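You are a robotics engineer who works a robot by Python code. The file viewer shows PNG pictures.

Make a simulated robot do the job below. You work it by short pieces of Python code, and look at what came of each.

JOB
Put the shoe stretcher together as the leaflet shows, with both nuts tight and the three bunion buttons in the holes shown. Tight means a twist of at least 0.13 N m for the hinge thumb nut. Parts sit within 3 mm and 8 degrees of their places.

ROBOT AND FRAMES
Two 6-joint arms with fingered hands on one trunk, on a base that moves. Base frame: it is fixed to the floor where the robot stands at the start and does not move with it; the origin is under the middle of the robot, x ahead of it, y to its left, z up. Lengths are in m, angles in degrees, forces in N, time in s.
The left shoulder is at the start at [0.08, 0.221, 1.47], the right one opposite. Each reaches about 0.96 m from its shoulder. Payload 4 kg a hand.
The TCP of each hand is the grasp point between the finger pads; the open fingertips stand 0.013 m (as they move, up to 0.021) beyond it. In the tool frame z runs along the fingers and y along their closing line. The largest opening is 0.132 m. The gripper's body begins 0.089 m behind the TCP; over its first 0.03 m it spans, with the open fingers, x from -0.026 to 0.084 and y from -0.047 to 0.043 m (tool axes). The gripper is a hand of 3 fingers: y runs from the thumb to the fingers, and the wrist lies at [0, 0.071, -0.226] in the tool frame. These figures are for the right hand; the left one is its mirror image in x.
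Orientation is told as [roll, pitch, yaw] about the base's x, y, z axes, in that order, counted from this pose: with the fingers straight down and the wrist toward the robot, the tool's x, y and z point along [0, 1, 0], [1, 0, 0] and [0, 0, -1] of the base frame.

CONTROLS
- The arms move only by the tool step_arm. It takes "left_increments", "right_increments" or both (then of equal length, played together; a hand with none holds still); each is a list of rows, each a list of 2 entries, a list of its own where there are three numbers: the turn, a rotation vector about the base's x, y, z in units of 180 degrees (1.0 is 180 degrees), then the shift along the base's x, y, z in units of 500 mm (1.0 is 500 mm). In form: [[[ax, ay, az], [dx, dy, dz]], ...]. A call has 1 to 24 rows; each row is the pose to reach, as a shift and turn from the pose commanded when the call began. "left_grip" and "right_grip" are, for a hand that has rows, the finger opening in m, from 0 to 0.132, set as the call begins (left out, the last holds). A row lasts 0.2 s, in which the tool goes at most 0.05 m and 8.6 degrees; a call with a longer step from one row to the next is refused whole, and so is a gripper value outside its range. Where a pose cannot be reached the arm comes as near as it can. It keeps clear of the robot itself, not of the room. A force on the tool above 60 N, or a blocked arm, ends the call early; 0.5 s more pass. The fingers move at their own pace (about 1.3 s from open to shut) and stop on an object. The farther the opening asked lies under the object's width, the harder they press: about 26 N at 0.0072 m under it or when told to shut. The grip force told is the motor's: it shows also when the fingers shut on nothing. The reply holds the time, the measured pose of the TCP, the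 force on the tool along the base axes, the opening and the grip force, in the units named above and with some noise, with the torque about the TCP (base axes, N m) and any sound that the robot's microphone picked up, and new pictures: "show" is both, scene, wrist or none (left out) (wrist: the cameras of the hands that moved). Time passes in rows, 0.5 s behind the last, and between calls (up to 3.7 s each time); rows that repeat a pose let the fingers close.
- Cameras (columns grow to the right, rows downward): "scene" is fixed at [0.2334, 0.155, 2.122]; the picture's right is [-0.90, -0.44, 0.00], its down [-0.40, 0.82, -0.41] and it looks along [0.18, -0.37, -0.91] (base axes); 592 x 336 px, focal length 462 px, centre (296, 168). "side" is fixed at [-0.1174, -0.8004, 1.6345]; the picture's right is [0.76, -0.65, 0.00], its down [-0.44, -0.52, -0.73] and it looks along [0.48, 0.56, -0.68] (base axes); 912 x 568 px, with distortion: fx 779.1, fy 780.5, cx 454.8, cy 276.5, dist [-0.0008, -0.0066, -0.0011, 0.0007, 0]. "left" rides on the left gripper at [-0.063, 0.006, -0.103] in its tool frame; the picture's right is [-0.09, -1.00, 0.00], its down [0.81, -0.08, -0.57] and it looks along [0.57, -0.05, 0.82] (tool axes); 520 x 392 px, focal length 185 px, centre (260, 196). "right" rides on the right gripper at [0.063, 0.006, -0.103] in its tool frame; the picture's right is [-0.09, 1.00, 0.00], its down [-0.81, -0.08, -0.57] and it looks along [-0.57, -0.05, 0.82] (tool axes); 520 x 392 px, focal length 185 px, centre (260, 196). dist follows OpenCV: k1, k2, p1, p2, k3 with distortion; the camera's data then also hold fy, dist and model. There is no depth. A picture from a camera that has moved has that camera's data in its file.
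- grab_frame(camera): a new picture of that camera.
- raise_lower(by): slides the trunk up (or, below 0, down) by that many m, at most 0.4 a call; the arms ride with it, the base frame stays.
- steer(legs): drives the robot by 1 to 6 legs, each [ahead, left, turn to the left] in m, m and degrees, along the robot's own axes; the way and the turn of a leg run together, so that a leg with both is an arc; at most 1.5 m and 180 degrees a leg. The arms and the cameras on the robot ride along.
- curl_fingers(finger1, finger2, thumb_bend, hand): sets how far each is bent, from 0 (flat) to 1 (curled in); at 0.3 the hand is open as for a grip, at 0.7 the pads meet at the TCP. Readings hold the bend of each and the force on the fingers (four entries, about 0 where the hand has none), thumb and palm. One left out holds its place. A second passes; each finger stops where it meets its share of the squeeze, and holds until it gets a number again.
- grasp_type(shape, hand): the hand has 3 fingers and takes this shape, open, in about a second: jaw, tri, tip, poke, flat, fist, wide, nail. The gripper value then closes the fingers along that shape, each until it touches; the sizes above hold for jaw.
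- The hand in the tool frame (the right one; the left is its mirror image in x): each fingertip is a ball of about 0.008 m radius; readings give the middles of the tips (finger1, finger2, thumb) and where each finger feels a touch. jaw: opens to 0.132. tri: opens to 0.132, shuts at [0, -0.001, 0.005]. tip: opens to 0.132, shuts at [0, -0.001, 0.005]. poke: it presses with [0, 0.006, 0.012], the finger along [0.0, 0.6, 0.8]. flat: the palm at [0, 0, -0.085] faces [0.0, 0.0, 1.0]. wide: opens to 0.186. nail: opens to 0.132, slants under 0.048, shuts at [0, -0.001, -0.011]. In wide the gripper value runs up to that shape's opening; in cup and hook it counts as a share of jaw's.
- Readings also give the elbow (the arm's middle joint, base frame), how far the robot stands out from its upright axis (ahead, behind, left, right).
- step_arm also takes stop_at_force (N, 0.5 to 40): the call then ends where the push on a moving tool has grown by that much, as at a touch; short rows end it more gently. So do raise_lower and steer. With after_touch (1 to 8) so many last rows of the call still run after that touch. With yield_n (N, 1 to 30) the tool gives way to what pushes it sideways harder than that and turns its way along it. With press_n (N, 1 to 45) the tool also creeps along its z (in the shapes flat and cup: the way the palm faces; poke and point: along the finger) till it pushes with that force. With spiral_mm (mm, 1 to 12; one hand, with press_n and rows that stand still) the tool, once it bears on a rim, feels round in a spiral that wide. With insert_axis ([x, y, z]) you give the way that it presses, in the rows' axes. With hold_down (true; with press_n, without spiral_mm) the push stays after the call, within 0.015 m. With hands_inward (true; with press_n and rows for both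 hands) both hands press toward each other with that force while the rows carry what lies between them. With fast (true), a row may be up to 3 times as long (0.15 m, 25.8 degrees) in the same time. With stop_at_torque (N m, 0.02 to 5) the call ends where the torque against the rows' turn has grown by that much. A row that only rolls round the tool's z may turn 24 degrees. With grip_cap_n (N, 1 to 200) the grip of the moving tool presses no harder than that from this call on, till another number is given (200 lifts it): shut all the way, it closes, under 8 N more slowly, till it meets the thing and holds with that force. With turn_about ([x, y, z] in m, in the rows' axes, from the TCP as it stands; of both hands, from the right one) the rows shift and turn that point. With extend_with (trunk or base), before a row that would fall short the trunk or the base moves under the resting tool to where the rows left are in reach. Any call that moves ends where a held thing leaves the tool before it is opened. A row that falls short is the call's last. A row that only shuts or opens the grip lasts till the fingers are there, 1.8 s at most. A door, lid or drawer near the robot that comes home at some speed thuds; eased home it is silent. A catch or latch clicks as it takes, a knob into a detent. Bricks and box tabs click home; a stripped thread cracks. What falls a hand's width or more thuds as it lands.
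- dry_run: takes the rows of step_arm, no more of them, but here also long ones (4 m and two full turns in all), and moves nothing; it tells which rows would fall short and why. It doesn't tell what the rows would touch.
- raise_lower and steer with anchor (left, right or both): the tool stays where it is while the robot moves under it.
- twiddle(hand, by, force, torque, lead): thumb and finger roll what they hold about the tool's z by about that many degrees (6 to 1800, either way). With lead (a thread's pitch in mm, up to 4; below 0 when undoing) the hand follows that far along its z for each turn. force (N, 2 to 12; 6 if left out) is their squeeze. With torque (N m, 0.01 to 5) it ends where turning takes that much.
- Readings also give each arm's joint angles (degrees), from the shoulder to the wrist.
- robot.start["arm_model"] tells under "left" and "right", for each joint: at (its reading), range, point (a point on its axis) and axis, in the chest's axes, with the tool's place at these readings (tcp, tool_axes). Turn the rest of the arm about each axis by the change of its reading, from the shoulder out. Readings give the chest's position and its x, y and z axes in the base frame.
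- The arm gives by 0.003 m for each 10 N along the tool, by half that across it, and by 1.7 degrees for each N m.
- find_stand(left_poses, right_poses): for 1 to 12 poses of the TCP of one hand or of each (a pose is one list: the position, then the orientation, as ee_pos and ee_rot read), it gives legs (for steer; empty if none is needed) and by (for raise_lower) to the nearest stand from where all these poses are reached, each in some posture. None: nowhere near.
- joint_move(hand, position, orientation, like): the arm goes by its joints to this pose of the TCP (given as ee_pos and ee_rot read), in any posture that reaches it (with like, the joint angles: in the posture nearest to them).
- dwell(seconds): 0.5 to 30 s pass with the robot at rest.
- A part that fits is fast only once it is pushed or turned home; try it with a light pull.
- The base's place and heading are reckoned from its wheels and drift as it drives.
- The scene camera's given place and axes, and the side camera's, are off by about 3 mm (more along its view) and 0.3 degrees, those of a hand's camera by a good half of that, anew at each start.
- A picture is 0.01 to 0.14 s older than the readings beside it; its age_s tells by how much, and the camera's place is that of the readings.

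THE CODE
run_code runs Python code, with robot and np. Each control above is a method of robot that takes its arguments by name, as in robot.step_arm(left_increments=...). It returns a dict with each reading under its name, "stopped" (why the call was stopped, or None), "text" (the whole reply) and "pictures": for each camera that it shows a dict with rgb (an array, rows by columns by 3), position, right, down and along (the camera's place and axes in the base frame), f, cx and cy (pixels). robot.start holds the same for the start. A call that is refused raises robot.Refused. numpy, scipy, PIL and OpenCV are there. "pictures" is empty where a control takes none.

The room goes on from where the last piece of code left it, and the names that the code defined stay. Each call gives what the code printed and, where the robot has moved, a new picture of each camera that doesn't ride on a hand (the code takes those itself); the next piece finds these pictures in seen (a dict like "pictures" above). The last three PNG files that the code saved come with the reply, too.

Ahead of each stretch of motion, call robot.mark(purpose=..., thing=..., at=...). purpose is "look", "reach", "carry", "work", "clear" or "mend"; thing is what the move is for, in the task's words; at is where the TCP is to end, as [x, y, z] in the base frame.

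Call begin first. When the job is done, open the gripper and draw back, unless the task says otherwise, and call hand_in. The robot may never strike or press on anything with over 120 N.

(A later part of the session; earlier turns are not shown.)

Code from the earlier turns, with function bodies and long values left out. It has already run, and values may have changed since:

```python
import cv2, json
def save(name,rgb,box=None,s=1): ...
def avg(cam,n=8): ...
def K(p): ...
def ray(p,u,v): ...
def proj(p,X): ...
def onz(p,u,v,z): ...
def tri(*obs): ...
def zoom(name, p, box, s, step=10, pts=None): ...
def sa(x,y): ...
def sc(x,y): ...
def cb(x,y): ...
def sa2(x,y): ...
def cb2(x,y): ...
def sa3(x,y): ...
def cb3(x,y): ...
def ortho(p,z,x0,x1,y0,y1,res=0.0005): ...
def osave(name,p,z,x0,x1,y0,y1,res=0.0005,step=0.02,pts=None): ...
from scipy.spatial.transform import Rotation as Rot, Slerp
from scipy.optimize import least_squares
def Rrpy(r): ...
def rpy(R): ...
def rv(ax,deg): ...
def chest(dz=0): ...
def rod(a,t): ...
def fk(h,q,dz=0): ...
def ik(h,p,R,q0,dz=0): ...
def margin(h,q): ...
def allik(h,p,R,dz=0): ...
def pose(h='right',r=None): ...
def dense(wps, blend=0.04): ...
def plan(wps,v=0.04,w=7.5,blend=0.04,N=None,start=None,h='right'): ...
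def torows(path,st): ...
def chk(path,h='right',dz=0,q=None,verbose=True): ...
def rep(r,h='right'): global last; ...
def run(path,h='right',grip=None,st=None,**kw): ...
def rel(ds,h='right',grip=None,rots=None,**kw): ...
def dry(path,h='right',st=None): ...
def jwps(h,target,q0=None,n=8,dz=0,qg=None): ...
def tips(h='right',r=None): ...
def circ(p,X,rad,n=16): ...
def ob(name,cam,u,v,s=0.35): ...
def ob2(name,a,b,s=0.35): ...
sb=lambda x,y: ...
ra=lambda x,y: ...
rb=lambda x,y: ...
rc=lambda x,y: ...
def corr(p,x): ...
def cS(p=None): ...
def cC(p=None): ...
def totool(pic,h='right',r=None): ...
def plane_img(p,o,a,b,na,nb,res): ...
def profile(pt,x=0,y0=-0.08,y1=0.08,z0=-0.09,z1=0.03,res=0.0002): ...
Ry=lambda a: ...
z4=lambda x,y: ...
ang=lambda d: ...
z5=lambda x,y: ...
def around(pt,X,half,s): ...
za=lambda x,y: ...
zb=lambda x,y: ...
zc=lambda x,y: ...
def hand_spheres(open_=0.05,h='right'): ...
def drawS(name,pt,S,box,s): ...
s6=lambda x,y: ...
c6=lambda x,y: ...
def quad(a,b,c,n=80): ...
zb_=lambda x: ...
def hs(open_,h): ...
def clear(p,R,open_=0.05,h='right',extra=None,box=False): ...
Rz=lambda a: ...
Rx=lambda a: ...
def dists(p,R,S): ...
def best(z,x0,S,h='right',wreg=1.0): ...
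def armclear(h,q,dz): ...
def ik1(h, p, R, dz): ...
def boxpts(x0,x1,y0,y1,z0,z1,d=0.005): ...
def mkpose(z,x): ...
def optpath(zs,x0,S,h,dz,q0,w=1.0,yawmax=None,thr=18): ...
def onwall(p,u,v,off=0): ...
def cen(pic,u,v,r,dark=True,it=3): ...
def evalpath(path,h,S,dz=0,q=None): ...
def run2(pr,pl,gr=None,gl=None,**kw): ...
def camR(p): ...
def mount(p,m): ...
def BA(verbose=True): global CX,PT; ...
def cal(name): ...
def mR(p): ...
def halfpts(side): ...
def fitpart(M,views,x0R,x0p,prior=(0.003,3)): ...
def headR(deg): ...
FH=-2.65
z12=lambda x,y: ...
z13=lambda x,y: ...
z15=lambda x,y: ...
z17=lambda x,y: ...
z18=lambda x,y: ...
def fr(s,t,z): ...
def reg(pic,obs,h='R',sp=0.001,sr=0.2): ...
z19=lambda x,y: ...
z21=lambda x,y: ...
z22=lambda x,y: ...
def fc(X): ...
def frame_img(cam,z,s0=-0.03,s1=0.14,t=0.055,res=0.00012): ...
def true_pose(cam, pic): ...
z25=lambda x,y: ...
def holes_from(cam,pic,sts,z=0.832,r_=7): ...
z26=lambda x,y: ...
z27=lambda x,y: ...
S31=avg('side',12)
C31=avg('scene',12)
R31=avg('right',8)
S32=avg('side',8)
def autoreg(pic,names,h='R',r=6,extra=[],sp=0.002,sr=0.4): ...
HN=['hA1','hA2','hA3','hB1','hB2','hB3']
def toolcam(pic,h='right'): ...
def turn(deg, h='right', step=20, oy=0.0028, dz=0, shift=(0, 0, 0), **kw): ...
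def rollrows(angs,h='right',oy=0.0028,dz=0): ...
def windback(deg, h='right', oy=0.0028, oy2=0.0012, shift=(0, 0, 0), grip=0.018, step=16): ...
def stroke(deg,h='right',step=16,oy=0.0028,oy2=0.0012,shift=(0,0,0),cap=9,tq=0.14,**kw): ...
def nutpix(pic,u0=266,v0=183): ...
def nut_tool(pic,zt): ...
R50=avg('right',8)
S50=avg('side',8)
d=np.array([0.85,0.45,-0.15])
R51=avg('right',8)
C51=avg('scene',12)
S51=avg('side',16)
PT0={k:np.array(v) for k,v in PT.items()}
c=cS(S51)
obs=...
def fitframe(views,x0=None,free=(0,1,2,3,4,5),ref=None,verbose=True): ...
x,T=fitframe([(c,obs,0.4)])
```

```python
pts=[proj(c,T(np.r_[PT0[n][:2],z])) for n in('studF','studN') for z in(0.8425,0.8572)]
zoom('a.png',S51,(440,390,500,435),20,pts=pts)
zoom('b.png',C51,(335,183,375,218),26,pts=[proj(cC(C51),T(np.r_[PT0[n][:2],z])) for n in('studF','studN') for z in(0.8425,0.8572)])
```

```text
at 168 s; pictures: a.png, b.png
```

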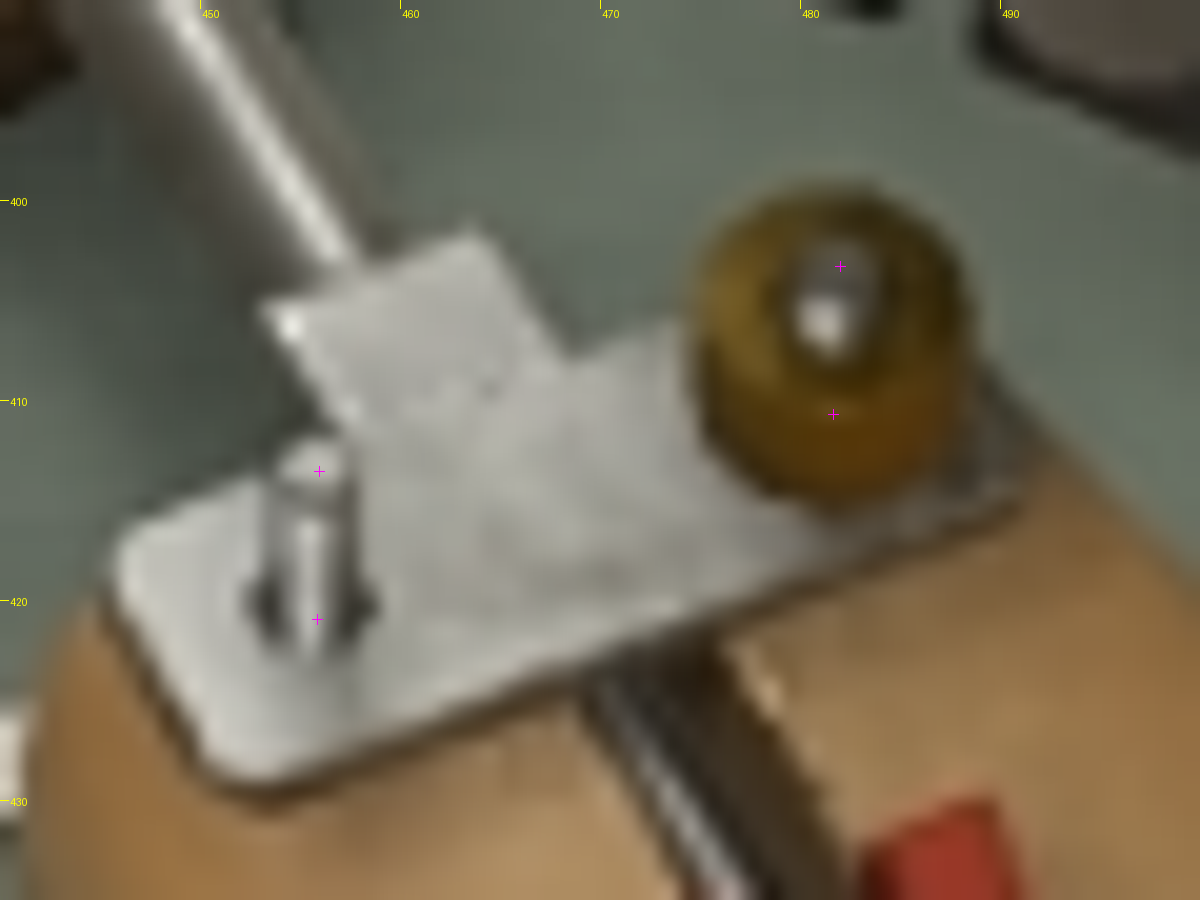

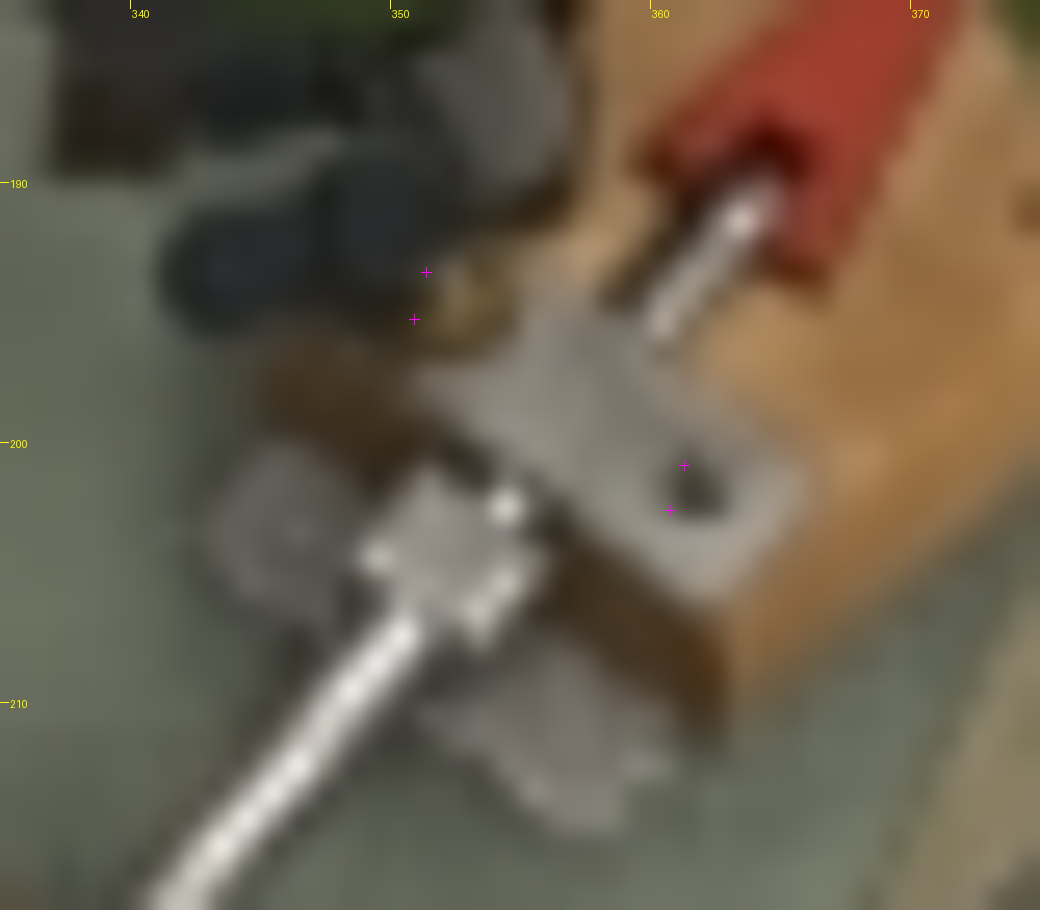

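```python
c0=mR(R51)
names=['tapeF1','tapeF2','b1','b2','hA1','hA2','hA3','hB1','hB2','tang']
pts=[proj(c0,PT0[n] if n[0] in 'tb' and n!='tang' else T(PT0[n])) for n in names];print(dict(zip(names,np.round(pts,1).tolist())))
zoom('a.png',R51,(150,0,520,140),3.6,step=20,pts=pts)
zoom('b.png',R51,(200,180,340,300),8,pts=pts)
zoom('c.png',R31,(130,50,480,240),3.8,step=20)
```

```text
{'tapeF1': [265.2, 97.2], 'tapeF2': [289.4, 16.5], 'b1': [177.3, 62.0], 'b2': [181.7, -4.1], 'hA1': [413.0, 125.9], 'hA2': [443.7, 91.1], 'hA3': [474.5, 45.1], 'hB1': [355.2, 81.6], 'hB2': [388.9, 41.7], 'tang': [236.1, 278.3]}
at 168 s; pictures: a.png, b.png, c.png
```

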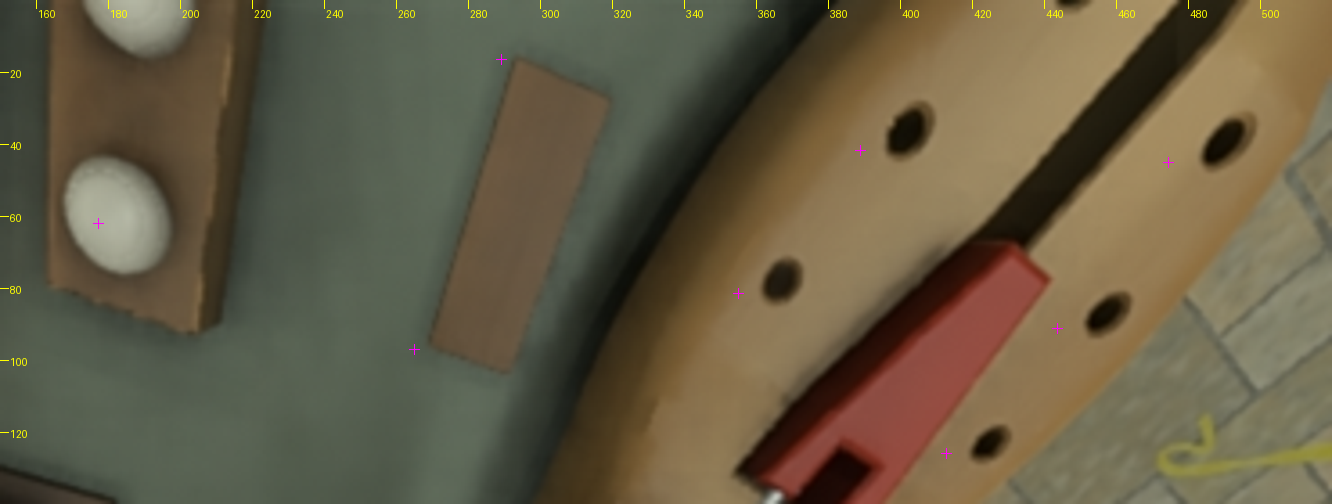

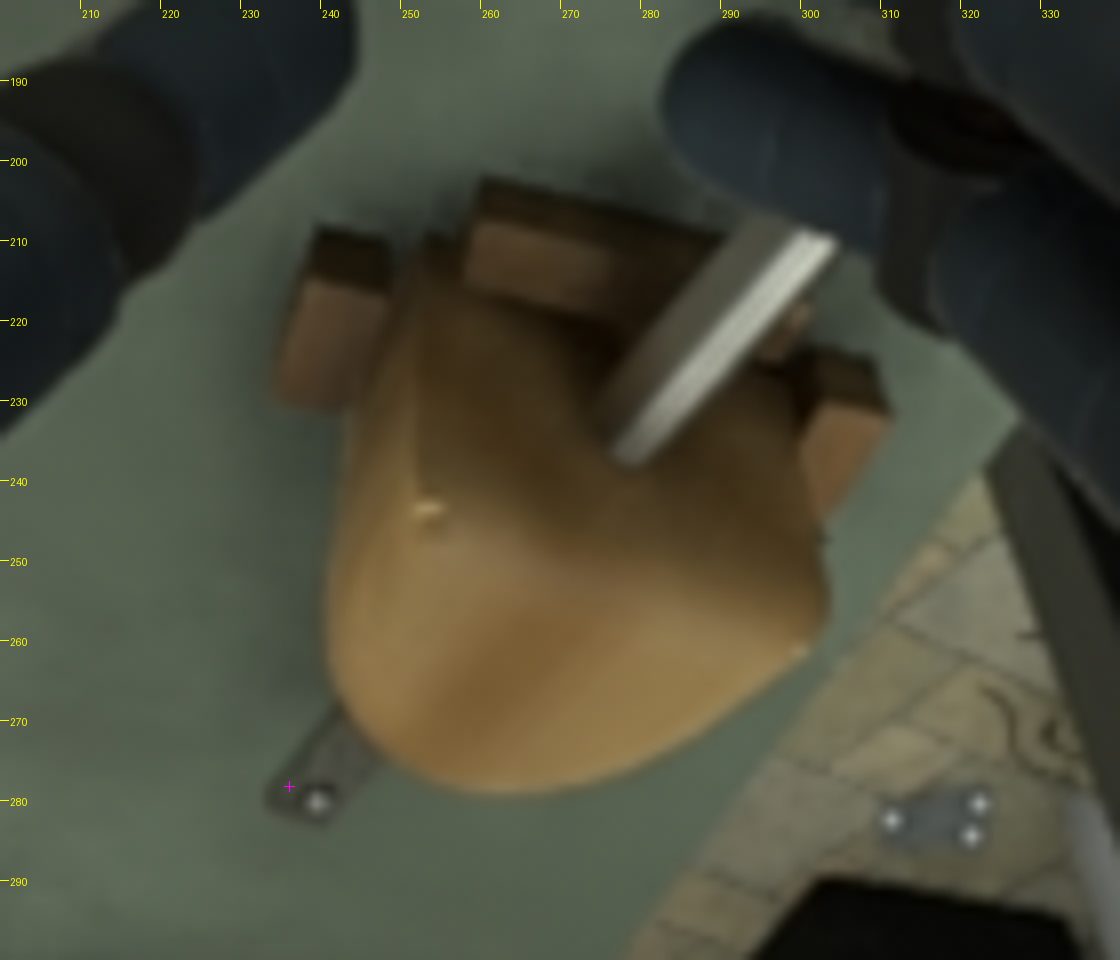

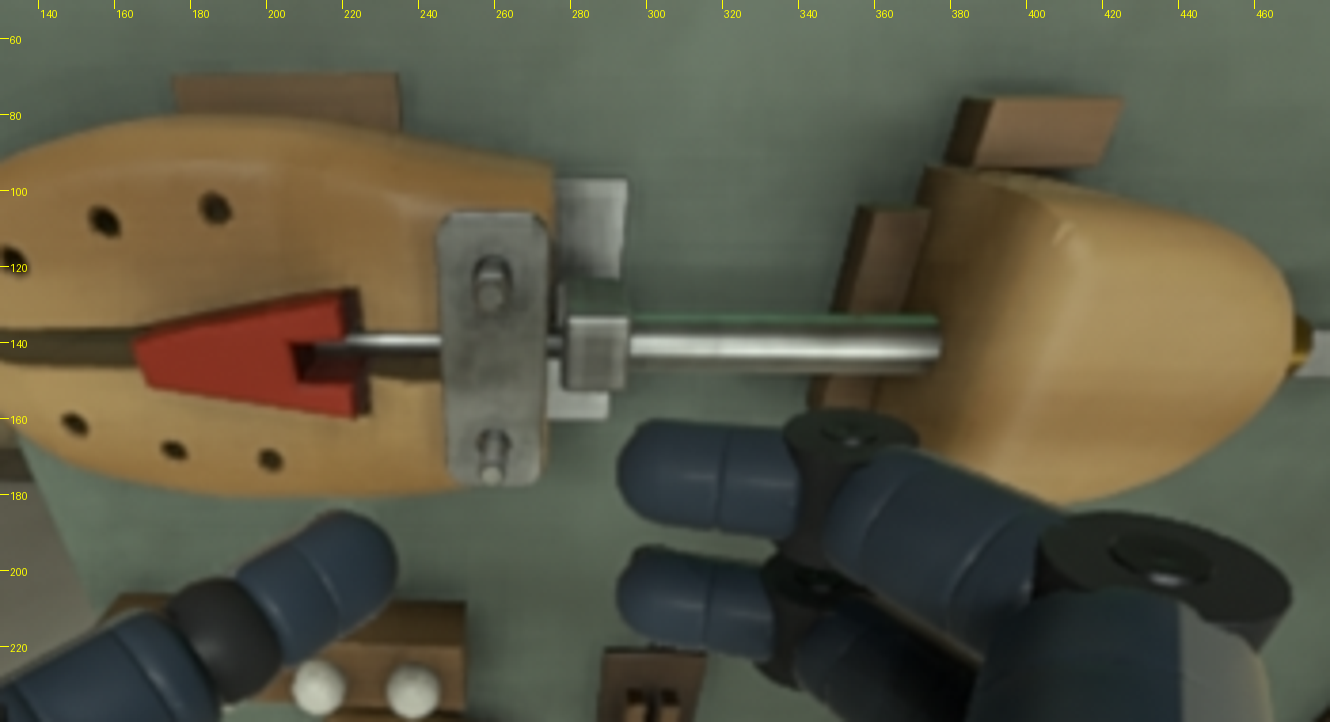

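```python
g=lambda p,b:cv2.cvtColor(p['rgb'][b[1]:b[3],b[0]:b[2]],cv2.COLOR_RGB2GRAY).astype(np.float32)
def shiftof(a,b,box):
    w=np.eye(2,3,dtype=np.float32);cv2.findTransformECC(g(a,box),g(b,box),w,cv2.MOTION_TRANSLATION,(3,100,1e-6),None,3);return w[:,2].round(2)
print('scene',shiftof(C31,C51,(170,70,300,230)),'side',shiftof(S31,S51,(580,80,800,380)))
c51=reg(R51,[('tapeF1',(269.3,96.3)),('tapeF2',(292.8,15.6)),('b1',(182.6,59.5))],sp=0.003,sr=0.3)
oh=[(n,cen(R51,u,v,10)) for n,u,v in(('hB1',367,78),('hB2',402.5,36),('hA1',425,123),('hA2',457.5,87),('hA3',491,39))]+[('tang',(239.6,280.2))]
obs[-2]=('studF',(481.9,403.5));obs[-1]=('studN',(455.8,413.0))
x,T=fitframe([(c,obs,0.4),(c51,oh,0.8)])
print({n:T(PT0[n]).round(4).tolist() for n in('studF','studN','post','tang','pl_nh','pl_fh','pl_nt','pl_ft')})
pt,Rt=true_pose(c51,R51);print('true tcp',pt,pose()[0])
c31=autoreg(R31,HN,r=7,sp=0.002)
for nm,uv,z in(('heel face',(377.5,140.5),0.8275),('post heel',(295,141),0.836),('post toe',(279,141),0.836),('strap heel',(273.5,141),0.8425),('strap toe',(245.5,141),0.8425),('strap end n',(259.5,105.3),0.8425),('strap end f',(260,177.7),0.8425),('half end',(275.5,100),0.838),('rod e1',(330,133),0.8275),('rod e2',(330,148.3),0.8275)):
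    print(nm,np.round(fc(onz(c31,*uv,z)),4))
```

```text
scene [-0.   -0.01] side [-0. -0.]
reg [2.2 2.  1.9] [-0.17 -0.09  0.12] res px [-0.7 -0.6  0.6 -0.1 -0.1  0.6]
pose mm/deg [-20.14   7.84   2.52  -0.78   0.67 -11.43] res [-0.4 -0.2 -0.7  0.1 -0.3  0.4  0.6 -0.2 -0.1  0.1  0.5  0.8 -1.4 -0.7  0.2 -1.2  0.   0.8 -1.  -0.7  0.2 -0.9 -0.5  0.5 -0.4  0.6  0.8  0.1 -0.4 -1.2]
{'studF': [0.3014, -0.3664, 0.8595], 'studN': [0.2662, -0.3577, 0.8599], 'post': [0.2884, -0.3412, 0.8385], 'tang': [0.3296, -0.1763, 0.8308], 'pl_nh': [0.2615, -0.3283, 0.8068], 'pl_fh': [0.318, -0.3425, 0.8057], 'pl_nt': [0.2357, -0.435, 0.8064], 'pl_ft': [0.2914, -0.449, 0.8071]}
true tcp [ 0.3475 -0.351   0.8729] [ 0.3453 -0.3527  0.8712]
reg [ 0.9 -0.4  0.6] [-0.09 -0.03 -0.03] res px [ 0.1  0.2 -0.1  0.1 -0.2 -0.1  0.2  0.   0.  -0.1 -0.  -0.2]
heel face [-97.3  -0.3]
post heel [-28.2  -2.1]
post toe [-15.2  -2. ]
strap heel [-10.7  -4.2]
strap toe [11.3 -3.9]
strap end n [ -0.1 -29.5]
strap end f [ 0.2 28.9]
half end [-11.2 -32.2]
rod e1 [-57.2  -6.2]
rod e2 [-59.9   6.9]
at 168 s; pictures: none, as the robot has not moved
```

```python
Tm=T;xm=x.copy()
gp=Tm(fr(-0.048,0,0.8275));print(gp)
Rg=Rrpy([0,0,180+FH+xm[5]]);print(rpy(Rg))
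p0,R0=pose();e=np.array([0.0015,0.001,0.001])
tg=gp-e+[0,0,0.004]
path=plan([(p0+[-0.008,0.014,0.008],Rrpy([0,0,-168])),(tg+[0,0,0.040],Rg),(tg,Rg)],v=0.025,w=7.5,blend=0.025)
print(len(path),dry(path));chk(path)
Sx=hs(0.034,'right')
obst=np.array([Tm(np.r_[PT0[n][:2],z]) for n in('studF','studN') for z in(0.845,0.85,0.855)])
heel=np.array([Tm(fr(s,t,z)) for s in(-0.097,-0.11) for t in np.arange(-0.03,0.031,0.005) for z in(0.83,0.845,0.86)])
for p,R in path:
    X=Sx[:,:3]@R.T+p+e;print([round(1e3*(np.linalg.norm(X[:,None]-o[None],axis=2)-Sx[:,3:4]).min()) for o in(obst,heel)],end=' ')
```

```text
[ 0.2951 -0.3158  0.8293]
[  0.       0.     165.9236]
8 right hand would fall short: row 5, 6, 7, 8 (row 5: the arm would meet the robot's body; short by 0.011 m and 5.0 degrees; no clear posture reaches the last pose from here; it does with the base 0.071 m ahead and 0.071 to the left; it does with the tool turned by [-13.0, -8.0, 0.0] degrees about the base axes; with extend_with the robot looks for a place from which the rows are in reach)
[ 0.342 -0.347  0.874] [   0.    0. -163.] [ 37. -18.   0.  95.  38. -56. 110.] m 48 
[ 0.334 -0.338  0.877] [   0.    0. -170.] [ 35. -21.   0.  97.  36. -52. 118.] m 45 
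[ 0.324 -0.332  0.877] [   0.    0. -176.] [ 33. -23.   0.  99.  32. -47. 126.] m 43 
[ 0.313 -0.326  0.875] [  0.   0. 177.] [ 32. -25.   0. 100.  28. -42. 135.] m 37 
[ 0.302 -0.321  0.871] [  0.   0. 171.] [ 30. -27.   0. 100.  22. -37. 146.] m 26 
[ 0.294 -0.317  0.854] [  0.   0. 166.] [ 28. -28.   0.  97.  17. -32. 154.] m 18 
[ 0.294 -0.317  0.84 ] [  0.   0. 166.] [ 28. -27.   0.  94.  18. -29. 153.] m 19 
[ 0.294 -0.317  0.832] [  0.   0. 166.] [ 28. -26.   0.  92.  19. -28. 152.] m 20 
[18, 62] [15, 53] [19, 47] [26, 40] [25, 34] [28, 28] [29, 28] [30, 28]
at 168 s; pictures: scene, side
```

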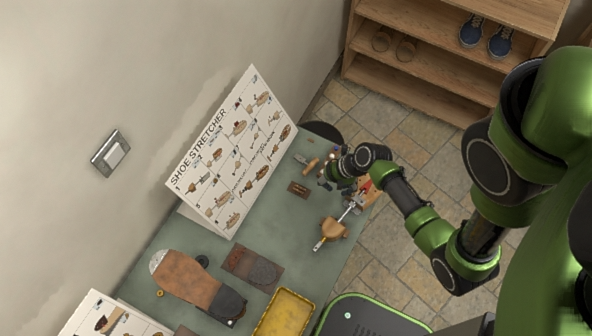

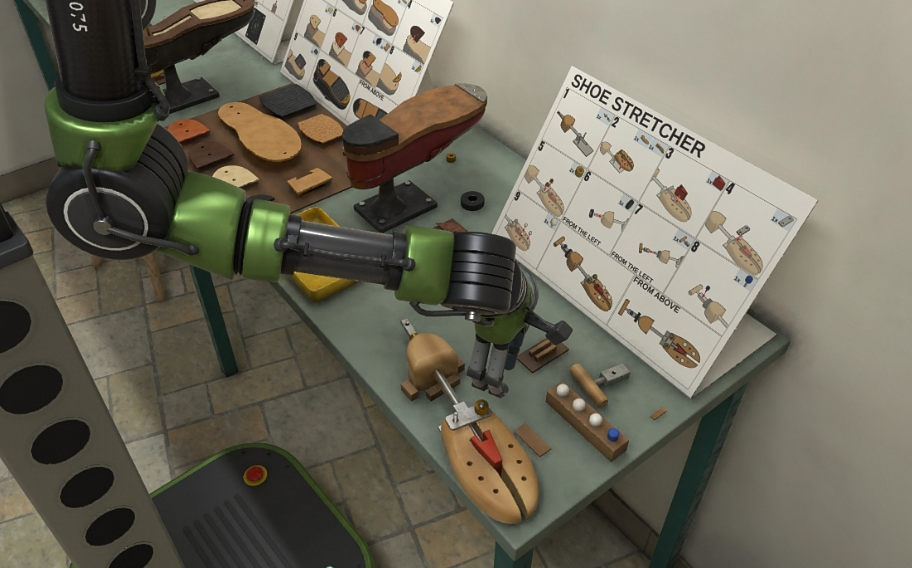

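```python
axn=Tm(fr(0,0,0.8275))-Tm(fr(0.1,0,0.8275));axn/=np.linalg.norm(axn);print(axn)
for tilt in(8,12,16,20):
    Rg2=rv(axn,tilt)@Rg;tg=gp-e+Rg2@[0,0,-0.004]
    path=plan([(p0+[-0.008,0.014,0.008],rv(axn,tilt*0.4)@Rrpy([0,0,-168])),(tg+Rg2@[0,0,-0.040],Rg2),(tg,Rg2)],v=0.025,w=7.5,blend=0.025)
    print(tilt,len(path),dry(path)[:150],chk(path,verbose=False)[-1].round(0))
```

```text
[ 0.243   0.9699 -0.0141]
8 8 every row is in reach [ 26. -22.   0.  91.  10. -38. 162.]
12 8 every row is in reach [ 25. -20.   0.  90.   7. -43. 165.]
16 8 every row is in reach [ 24. -18.   0.  89.   5. -47. 167.]
20 8 every row is in reach [ 23. -16.   0.  87.   4. -52. 169.]
at 168 s; pictures: scene, side
```

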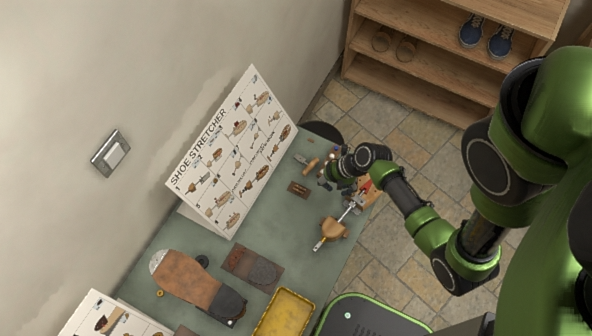

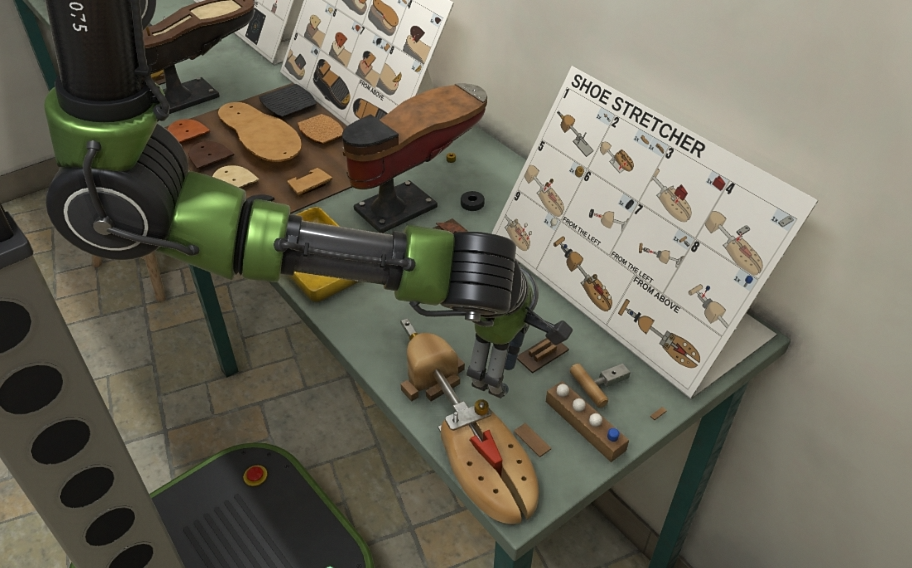

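```python
Rg2=rv(axn,10)@Rg;tg=gp-e+Rg2@[0,0,-0.0035]
path=plan([(p0+[-0.008,0.016,0.010],rv(axn,4)@Rrpy([0,0,-168])),(tg+Rg2@[0,0,-0.040],Rg2),(tg,Rg2)],v=0.025,w=7.5,blend=0.025)
print(len(path),dry(path+[(tg+[0.011,-0.006,0],rv([0,0,1],12)@Rg2)])[:150])
for p,R in path:
    X=Sx[:,:3]@R.T+p+e;print([round(1e3*(np.linalg.norm(X[:,None]-o[None],axis=2)-Sx[:,3:4]).min()) for o in(obst,heel)],end=' ')
robot.mark(purpose='mend',thing='shoe stretcher frame',at=tg.tolist())
r=run(path,grip=0.034)
R52=avg('right',8);S52=avg('side',8);save('a.png',R52['rgb'],None,2.4)
```

```text
8 every row is in reach
[18, 62] [18, 53] [21, 47] [27, 41] [27, 35] [28, 29] [28, 27] [28, 27] t 169.8 stopped None
  ee_pos [0.2949, -0.3168, 0.8321];  ee_rot [-0.2, -10.1, 165.9];  force [-0.3, -0.5, -0.1];  moment [0.01, 0.01, 0.01];  gripper_width 0.0334;  grasp_force 0.1;  finger forces [0.1, 0.1, 0.0, 0.1, 0.0, 0.0];  fingertips [[0.011, 0.0252, 0.0057], [-0.0115, 0.0249, 0.0046], [0.0008, -0.0262, 0.0043]];  joint angles [25.9, -21.5, 0.0, 91.1, 9.3, -40.7, 162.8]; chest [0.0021, -0.0001, 1.5843]
  | right joints allow a turn about the tool's z of: [0.0, -150.0]
at 170 s; pictures: scene, side, a.png
```

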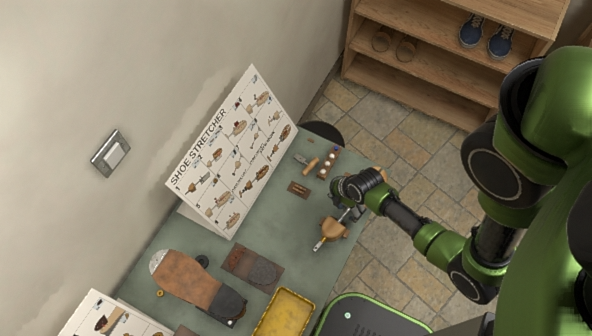

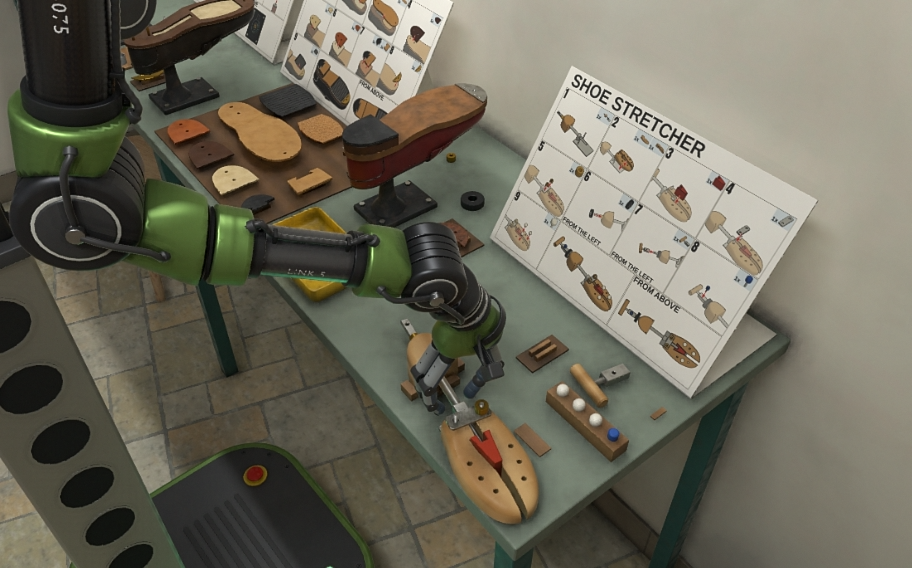

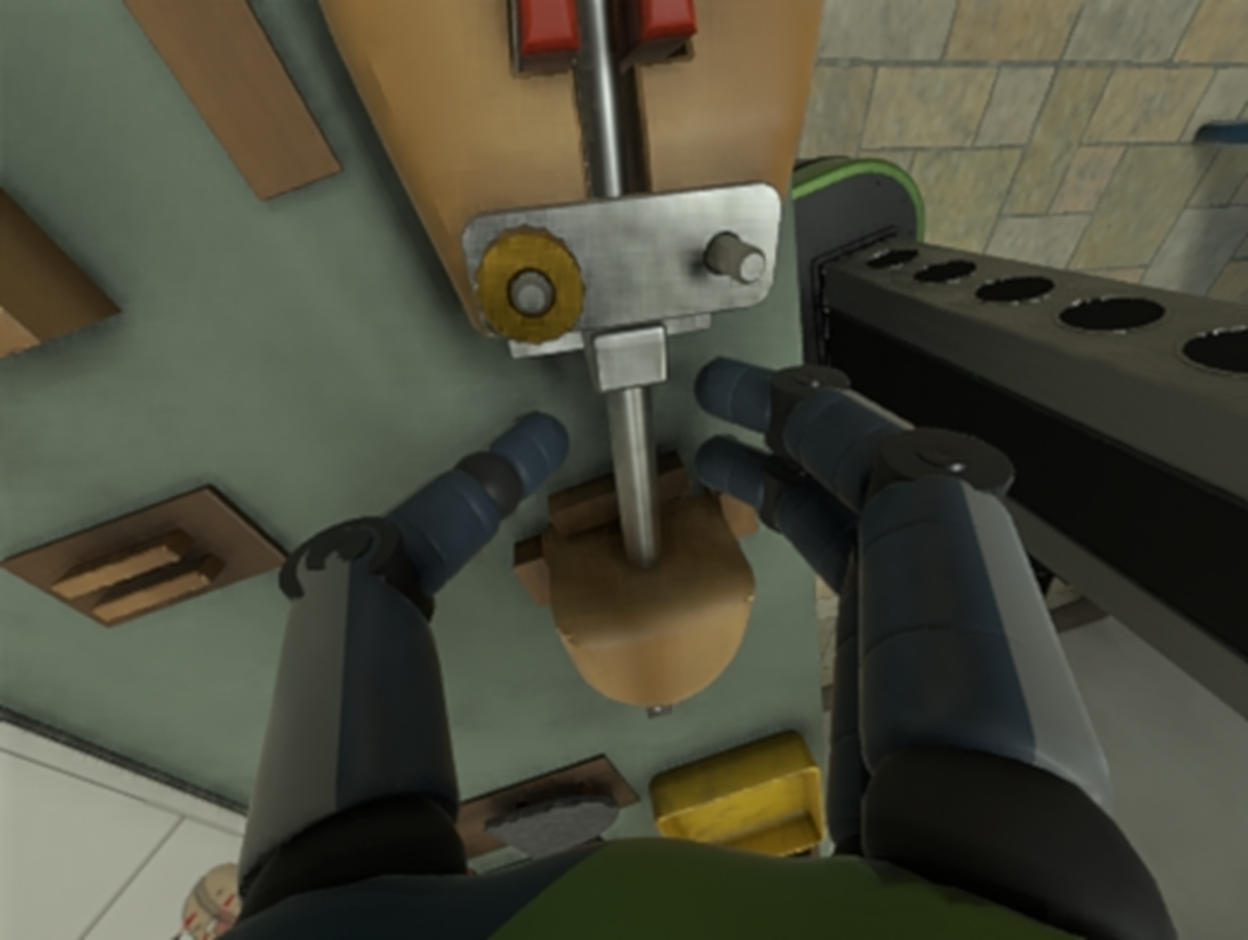

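```python
c52=reg(R52,[(Tm(PT0['studF']),(221.7,122.6)),(Tm(PT0['studN']),(313.4,110.4)),(Tm(fr(-0.0217,0,0.836)),(263.5,150.5)),(Tm(PT0['tang']),(274.8,295.8)),('tapeF1',(110,83.3))],sp=0.003,sr=0.3)
pt,Rt=true_pose(c52,R52);print(pt,'rod in tool',Rt.T@(gp-pt))
# fixed point of the displacement
A=rv([0,0,1],xm[5])[:2,:2];tgt_off=np.array([0,0.001])
a0=fr(0,0,0.8275)[:2]+tgt_off;a1=Tm(fr(0,0,0.8275))[:2]
piv=np.linalg.solve(np.eye(2)-A,a1-A@a0);print('pivot',piv)
```

```text
reg [ 3.9 -0.6 -0.2] [-0.26  0.15  0.21] res px [-0.5  0.3  0.7 -0.1 -0.4 -0.3 -0.2 -0.3  0.2  0.2]
[ 0.2983 -0.3178  0.8316] rod in tool [-0.0012  0.0032  0.0028]
pivot [ 0.3287 -0.2668]
at 170 s; pictures: none, as the robot has not moved
```

```python
r=rel([[0,0,0]],grip=0.005,grip_cap_n=24)
p,R=pose();ab=np.r_[piv-gp[:2],0]
u=np.array([0.04,0.12,0.22,0.33,0.44,0.55,0.66,0.77,0.87,0.95,1.0])
r=rel([[0,0,-0.0012*k] for k in u],rots=[[0,0,11.4*k] for k in u],turn_about=ab.tolist(),stop_at_force=20)
R53=avg('right',8);S53=avg('side',12);save('a.png',R53['rgb'],None,2.4);zoom('b.png',S53,(376,310,586,520),5)
```

```text
t 170.9 stopped None
  ee_pos [0.2946, -0.3172, 0.8315];  ee_rot [-0.2, -10.1, 165.9];  force [0.2, 0.4, -1.2];  moment [0.03, -0.02, 0.01];  gripper_width 0.0122;  grasp_force 16.3;  finger forces [7.1, 5.9, 0.1, 0.1, 13.2, 0.1];  fingertips [[0.0123, 0.0121, 0.0037], [-0.0126, 0.0134, 0.0036], [-0.0002, -0.013, 0.0027]];  joint angles [25.9, -21.5, 0.0, 91.0, 9.3, -40.6, 162.8]; chest [0.0022, -0.0001, 1.5843]
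  | left_mean force: [-0.18, 0.09, -0.07]
  | right_mean force: [0.16, 0.26, -0.04]
  | right_touch: [[0.0116, 0.0073, 0.004], [-0.0108, 0.0059, 0.0043], [-0.0002, -0.0052, 0.0034]]
  | right joints allow a turn about the tool's z of: [0.0, -150.0]
t 173.6 stopped None
  ee_pos [0.3047, -0.3223, 0.8317];  ee_rot [-0.3, -10.1, 176.9];  force [-2.4, 1.0, 5.0];  moment [-0.04, 0.05, -0.13];  gripper_width 0.0116;  grasp_force 22.7;  finger forces [13.7, 10.3, 0.0, 0.1, 19.2, 0.1];  fingertips [[0.0124, 0.0131, 0.0048], [-0.0126, 0.0134, 0.0036], [-0.0005, -0.0119, 0.0033]];  joint angles [27.5, -19.4, 0.0, 89.5, 17.6, -43.9, 145.7]; chest [0.0019, 0.0005, 1.5848]
  | right_touch: [[0.0128, 0.009, 0.0052], [-0.0108, 0.0056, 0.0041], [-0.0005, -0.005, 0.0037]]
  | right joints allow a turn about the tool's z of: [10.0, -140.0]
at 174 s; pictures: scene, side, a.png, b.png
```

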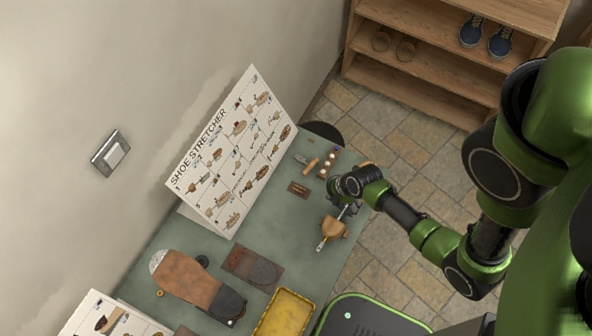

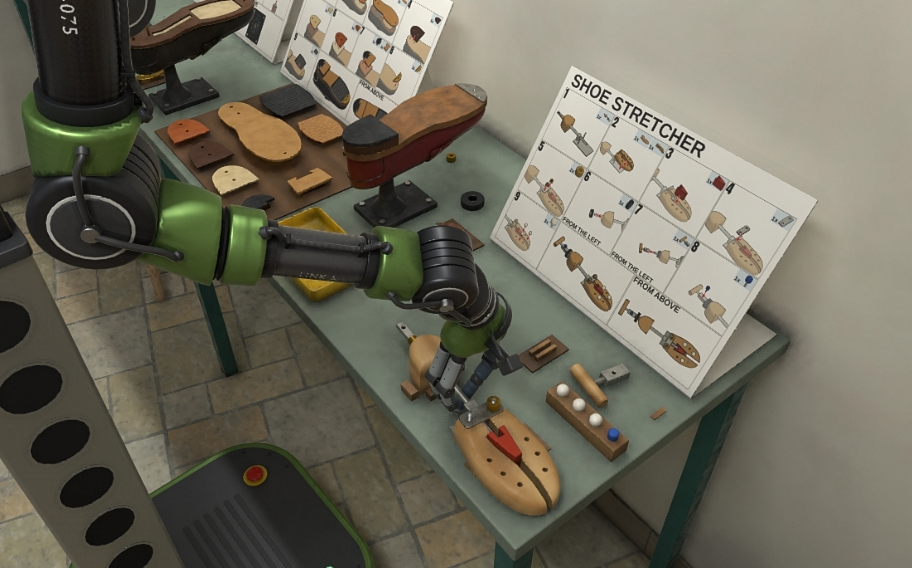

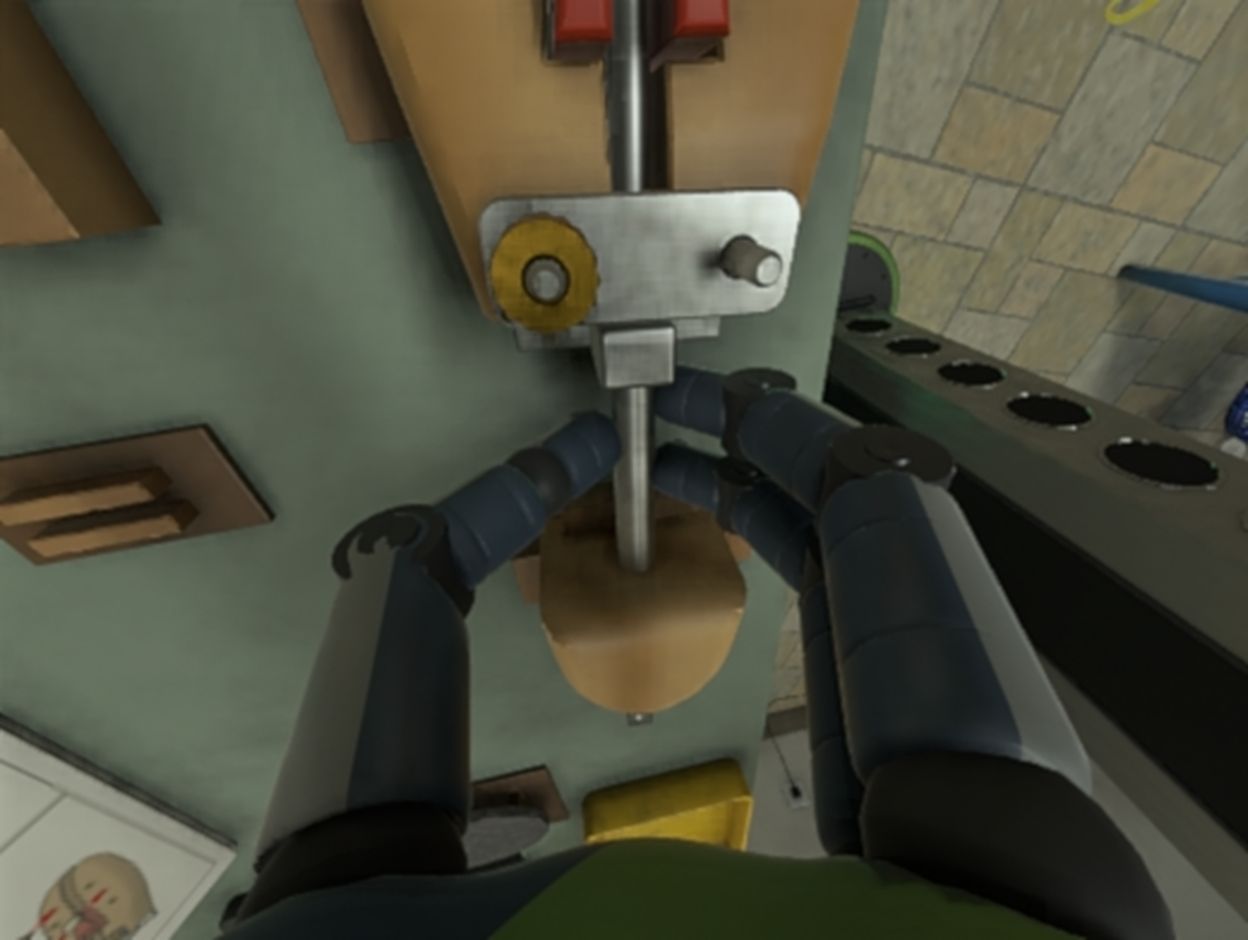

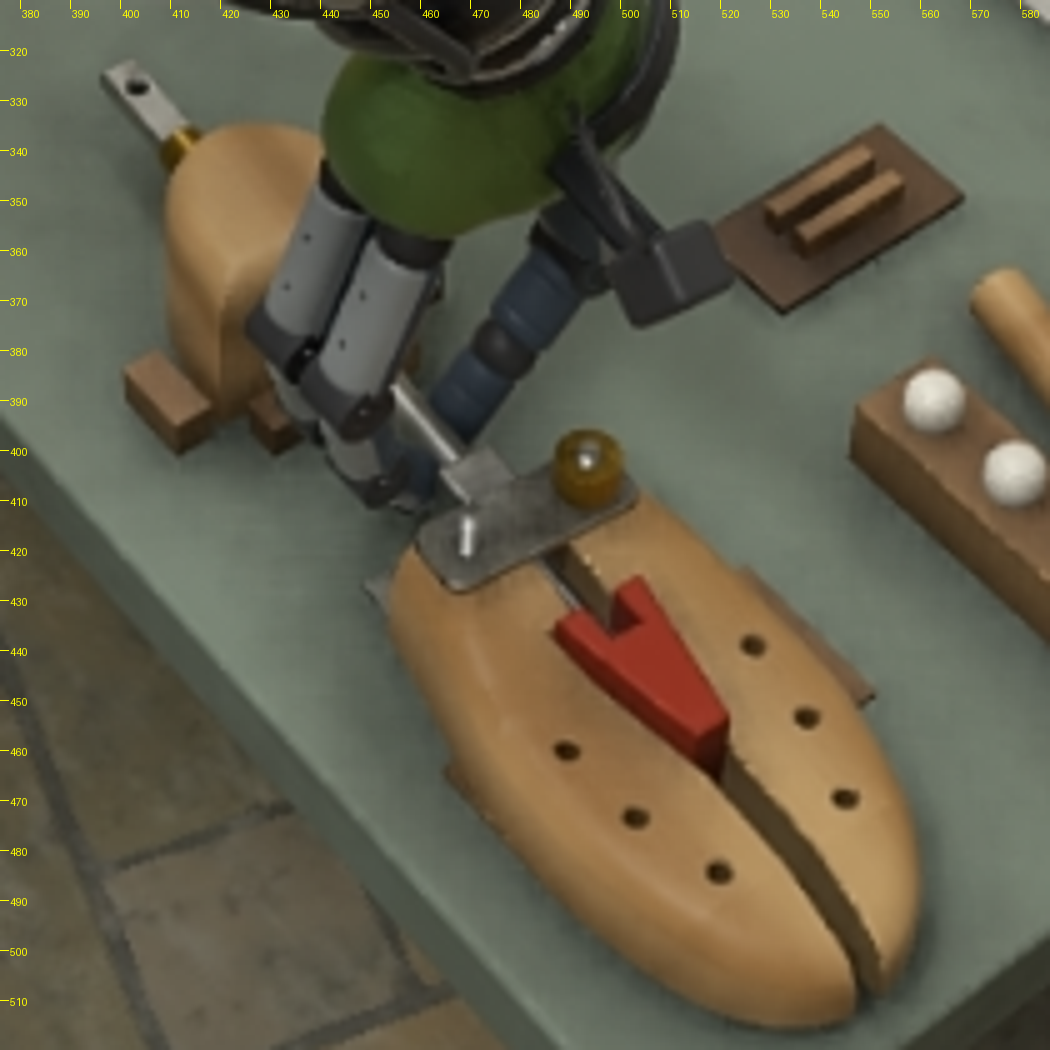

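```python
def sidefit(S,x0T,extra=[],names=HN,free=(0,1,2,3,4,5),oth=[]):
    c=cS(S);ob_=[]
    for n in names:
        u,v=proj(c,x0T(PT0[n])) if not isinstance(x0T,dict) else x0T[n]
        ob_.append((n,cen(S,u,v,5)))
    return fitframe([(c,ob_+extra,0.3)]+oth,free=free)
g_={'hA1':(489.3,460),'hA2':(503,473.3),'hA3':(520,484.3),'hB1':(526.5,439),'hB2':(537.3,453.3),'hB3':(545,469.5)}
c53=mR(R53)
x,T=sidefit(S53,g_,extra=[('tang',cen(S53,403.3,327.3,3.5)),('studF',(493.3,400.0))],free=(0,1,3,4,5))
print({n:T(PT0[n]).round(4).tolist() for n in('studF','studN','tang','pl_nt','pl_ft')})
# the same fit on the picture from before the nut, as a reference
x0,T0=sidefit(S32,lambda X:X,extra=[('tang',cen(S32,*proj(cS(S32),PT0['tang']),3.5)),('studF',(496.1,398.5))],free=(0,1,3,4,5))
for nm,uv in(('far strip inner',(514.7,431.3)),('far strip inner2',(540,456.3))): print(nm,np.round(fc(onz(cS(S51),*uv,0.8037)),1))
```

```text
pose mm/deg [-4.47  1.66  0.   -0.74  1.2  -4.26] res [-0.2  0.3 -1.   0.6 -1.   0.8  1.1 -0.5  0.5 -0.1 -0.3  0.1 -1.   0.6  1.9 -1.9]
{'studF': [0.3179, -0.3703, 0.8568], 'studN': [0.2819, -0.366, 0.8576], 'tang': [0.3219, -0.1782, 0.8284], 'pl_nt': [0.2607, -0.4465, 0.8041], 'pl_ft': [0.3177, -0.4534, 0.8043]}
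pose mm/deg [-0.66 -0.66  0.   -0.64  0.1  -0.32] res [-0.5 -0.4 -0.6 -0.  -0.4  0.1  0.2 -0.5  0.5  0.   1.   0.4 -0.3 -0.   0.2  0.3]
far strip inner [24.4 31.2]
far strip inner2 [72.3 31.4]
at 174 s; pictures: none, as the robot has not moved
```

```python
dth=3.95;A=rv([0,0,1],-dth)[:2,:2]
a0=fr(0,0,0.8275)[:2]+[0,0.001];a1=fr(0,0,0.8275)[:2]+(x[:2]-x0[:2])*1e-3
piv=np.linalg.solve(np.eye(2)-A,a1-A@a0);gp2=T(fr(-0.049,0,0.8275));print(piv,gp2)
u=np.array([0.12,0.35,0.6,0.85,1.0])*1.08
r=rel([[0,0,0.0006]]*len(u),rots=[[0,0,dth*k] for k in u],turn_about=np.r_[piv-gp2[:2],0].tolist(),stop_at_force=15)
R54=avg('right',8);S54=avg('side',12);zoom('b.png',S54,(376,310,586,520),5)
x,T=sidefit(S54,lambda X:X,extra=[('tang',cen(S54,*proj(cS(S54),PT0['tang'])+[1,0],4.5))],free=(0,1,3,4,5))
```

```text
[ 0.3205 -0.3135] [ 0.3051 -0.3199  0.8268]
t 175.1 stopped None
  ee_pos [0.3057, -0.3226, 0.8315];  ee_rot [-0.5, -9.8, -178.7];  force [0.7, 1.7, 1.7];  moment [-0.03, 0.06, -0.22];  gripper_width 0.0116;  grasp_force 22.9;  finger forces [14.4, 8.7, 0.0, 0.0, 20.8, 0.0];  fingertips [[0.0124, 0.0131, 0.0048], [-0.0122, 0.0105, 0.0042], [-0.0005, -0.0119, 0.0033]];  joint angles [28.5, -19.3, 0.0, 89.4, 21.0, -45.5, 138.9]; chest [0.0024, 0.0001, 1.5848]
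  | right_touch: [[0.0135, 0.0085, 0.0052], [-0.0115, 0.0059, 0.0031], [-0.0012, -0.0056, 0.0023]]
  | right joints allow a turn about the tool's z of: [10.0, -140.0]
pose mm/deg [-0.61  0.39  0.   -0.55  1.75 -1.22] res [-0.7 -0.4 -0.9 -0.1 -0.3  0.2  1.2 -0.6  0.4  0.3  0.7  0.4 -0.5  0. ]
at 175 s; pictures: scene, side, b.png
```

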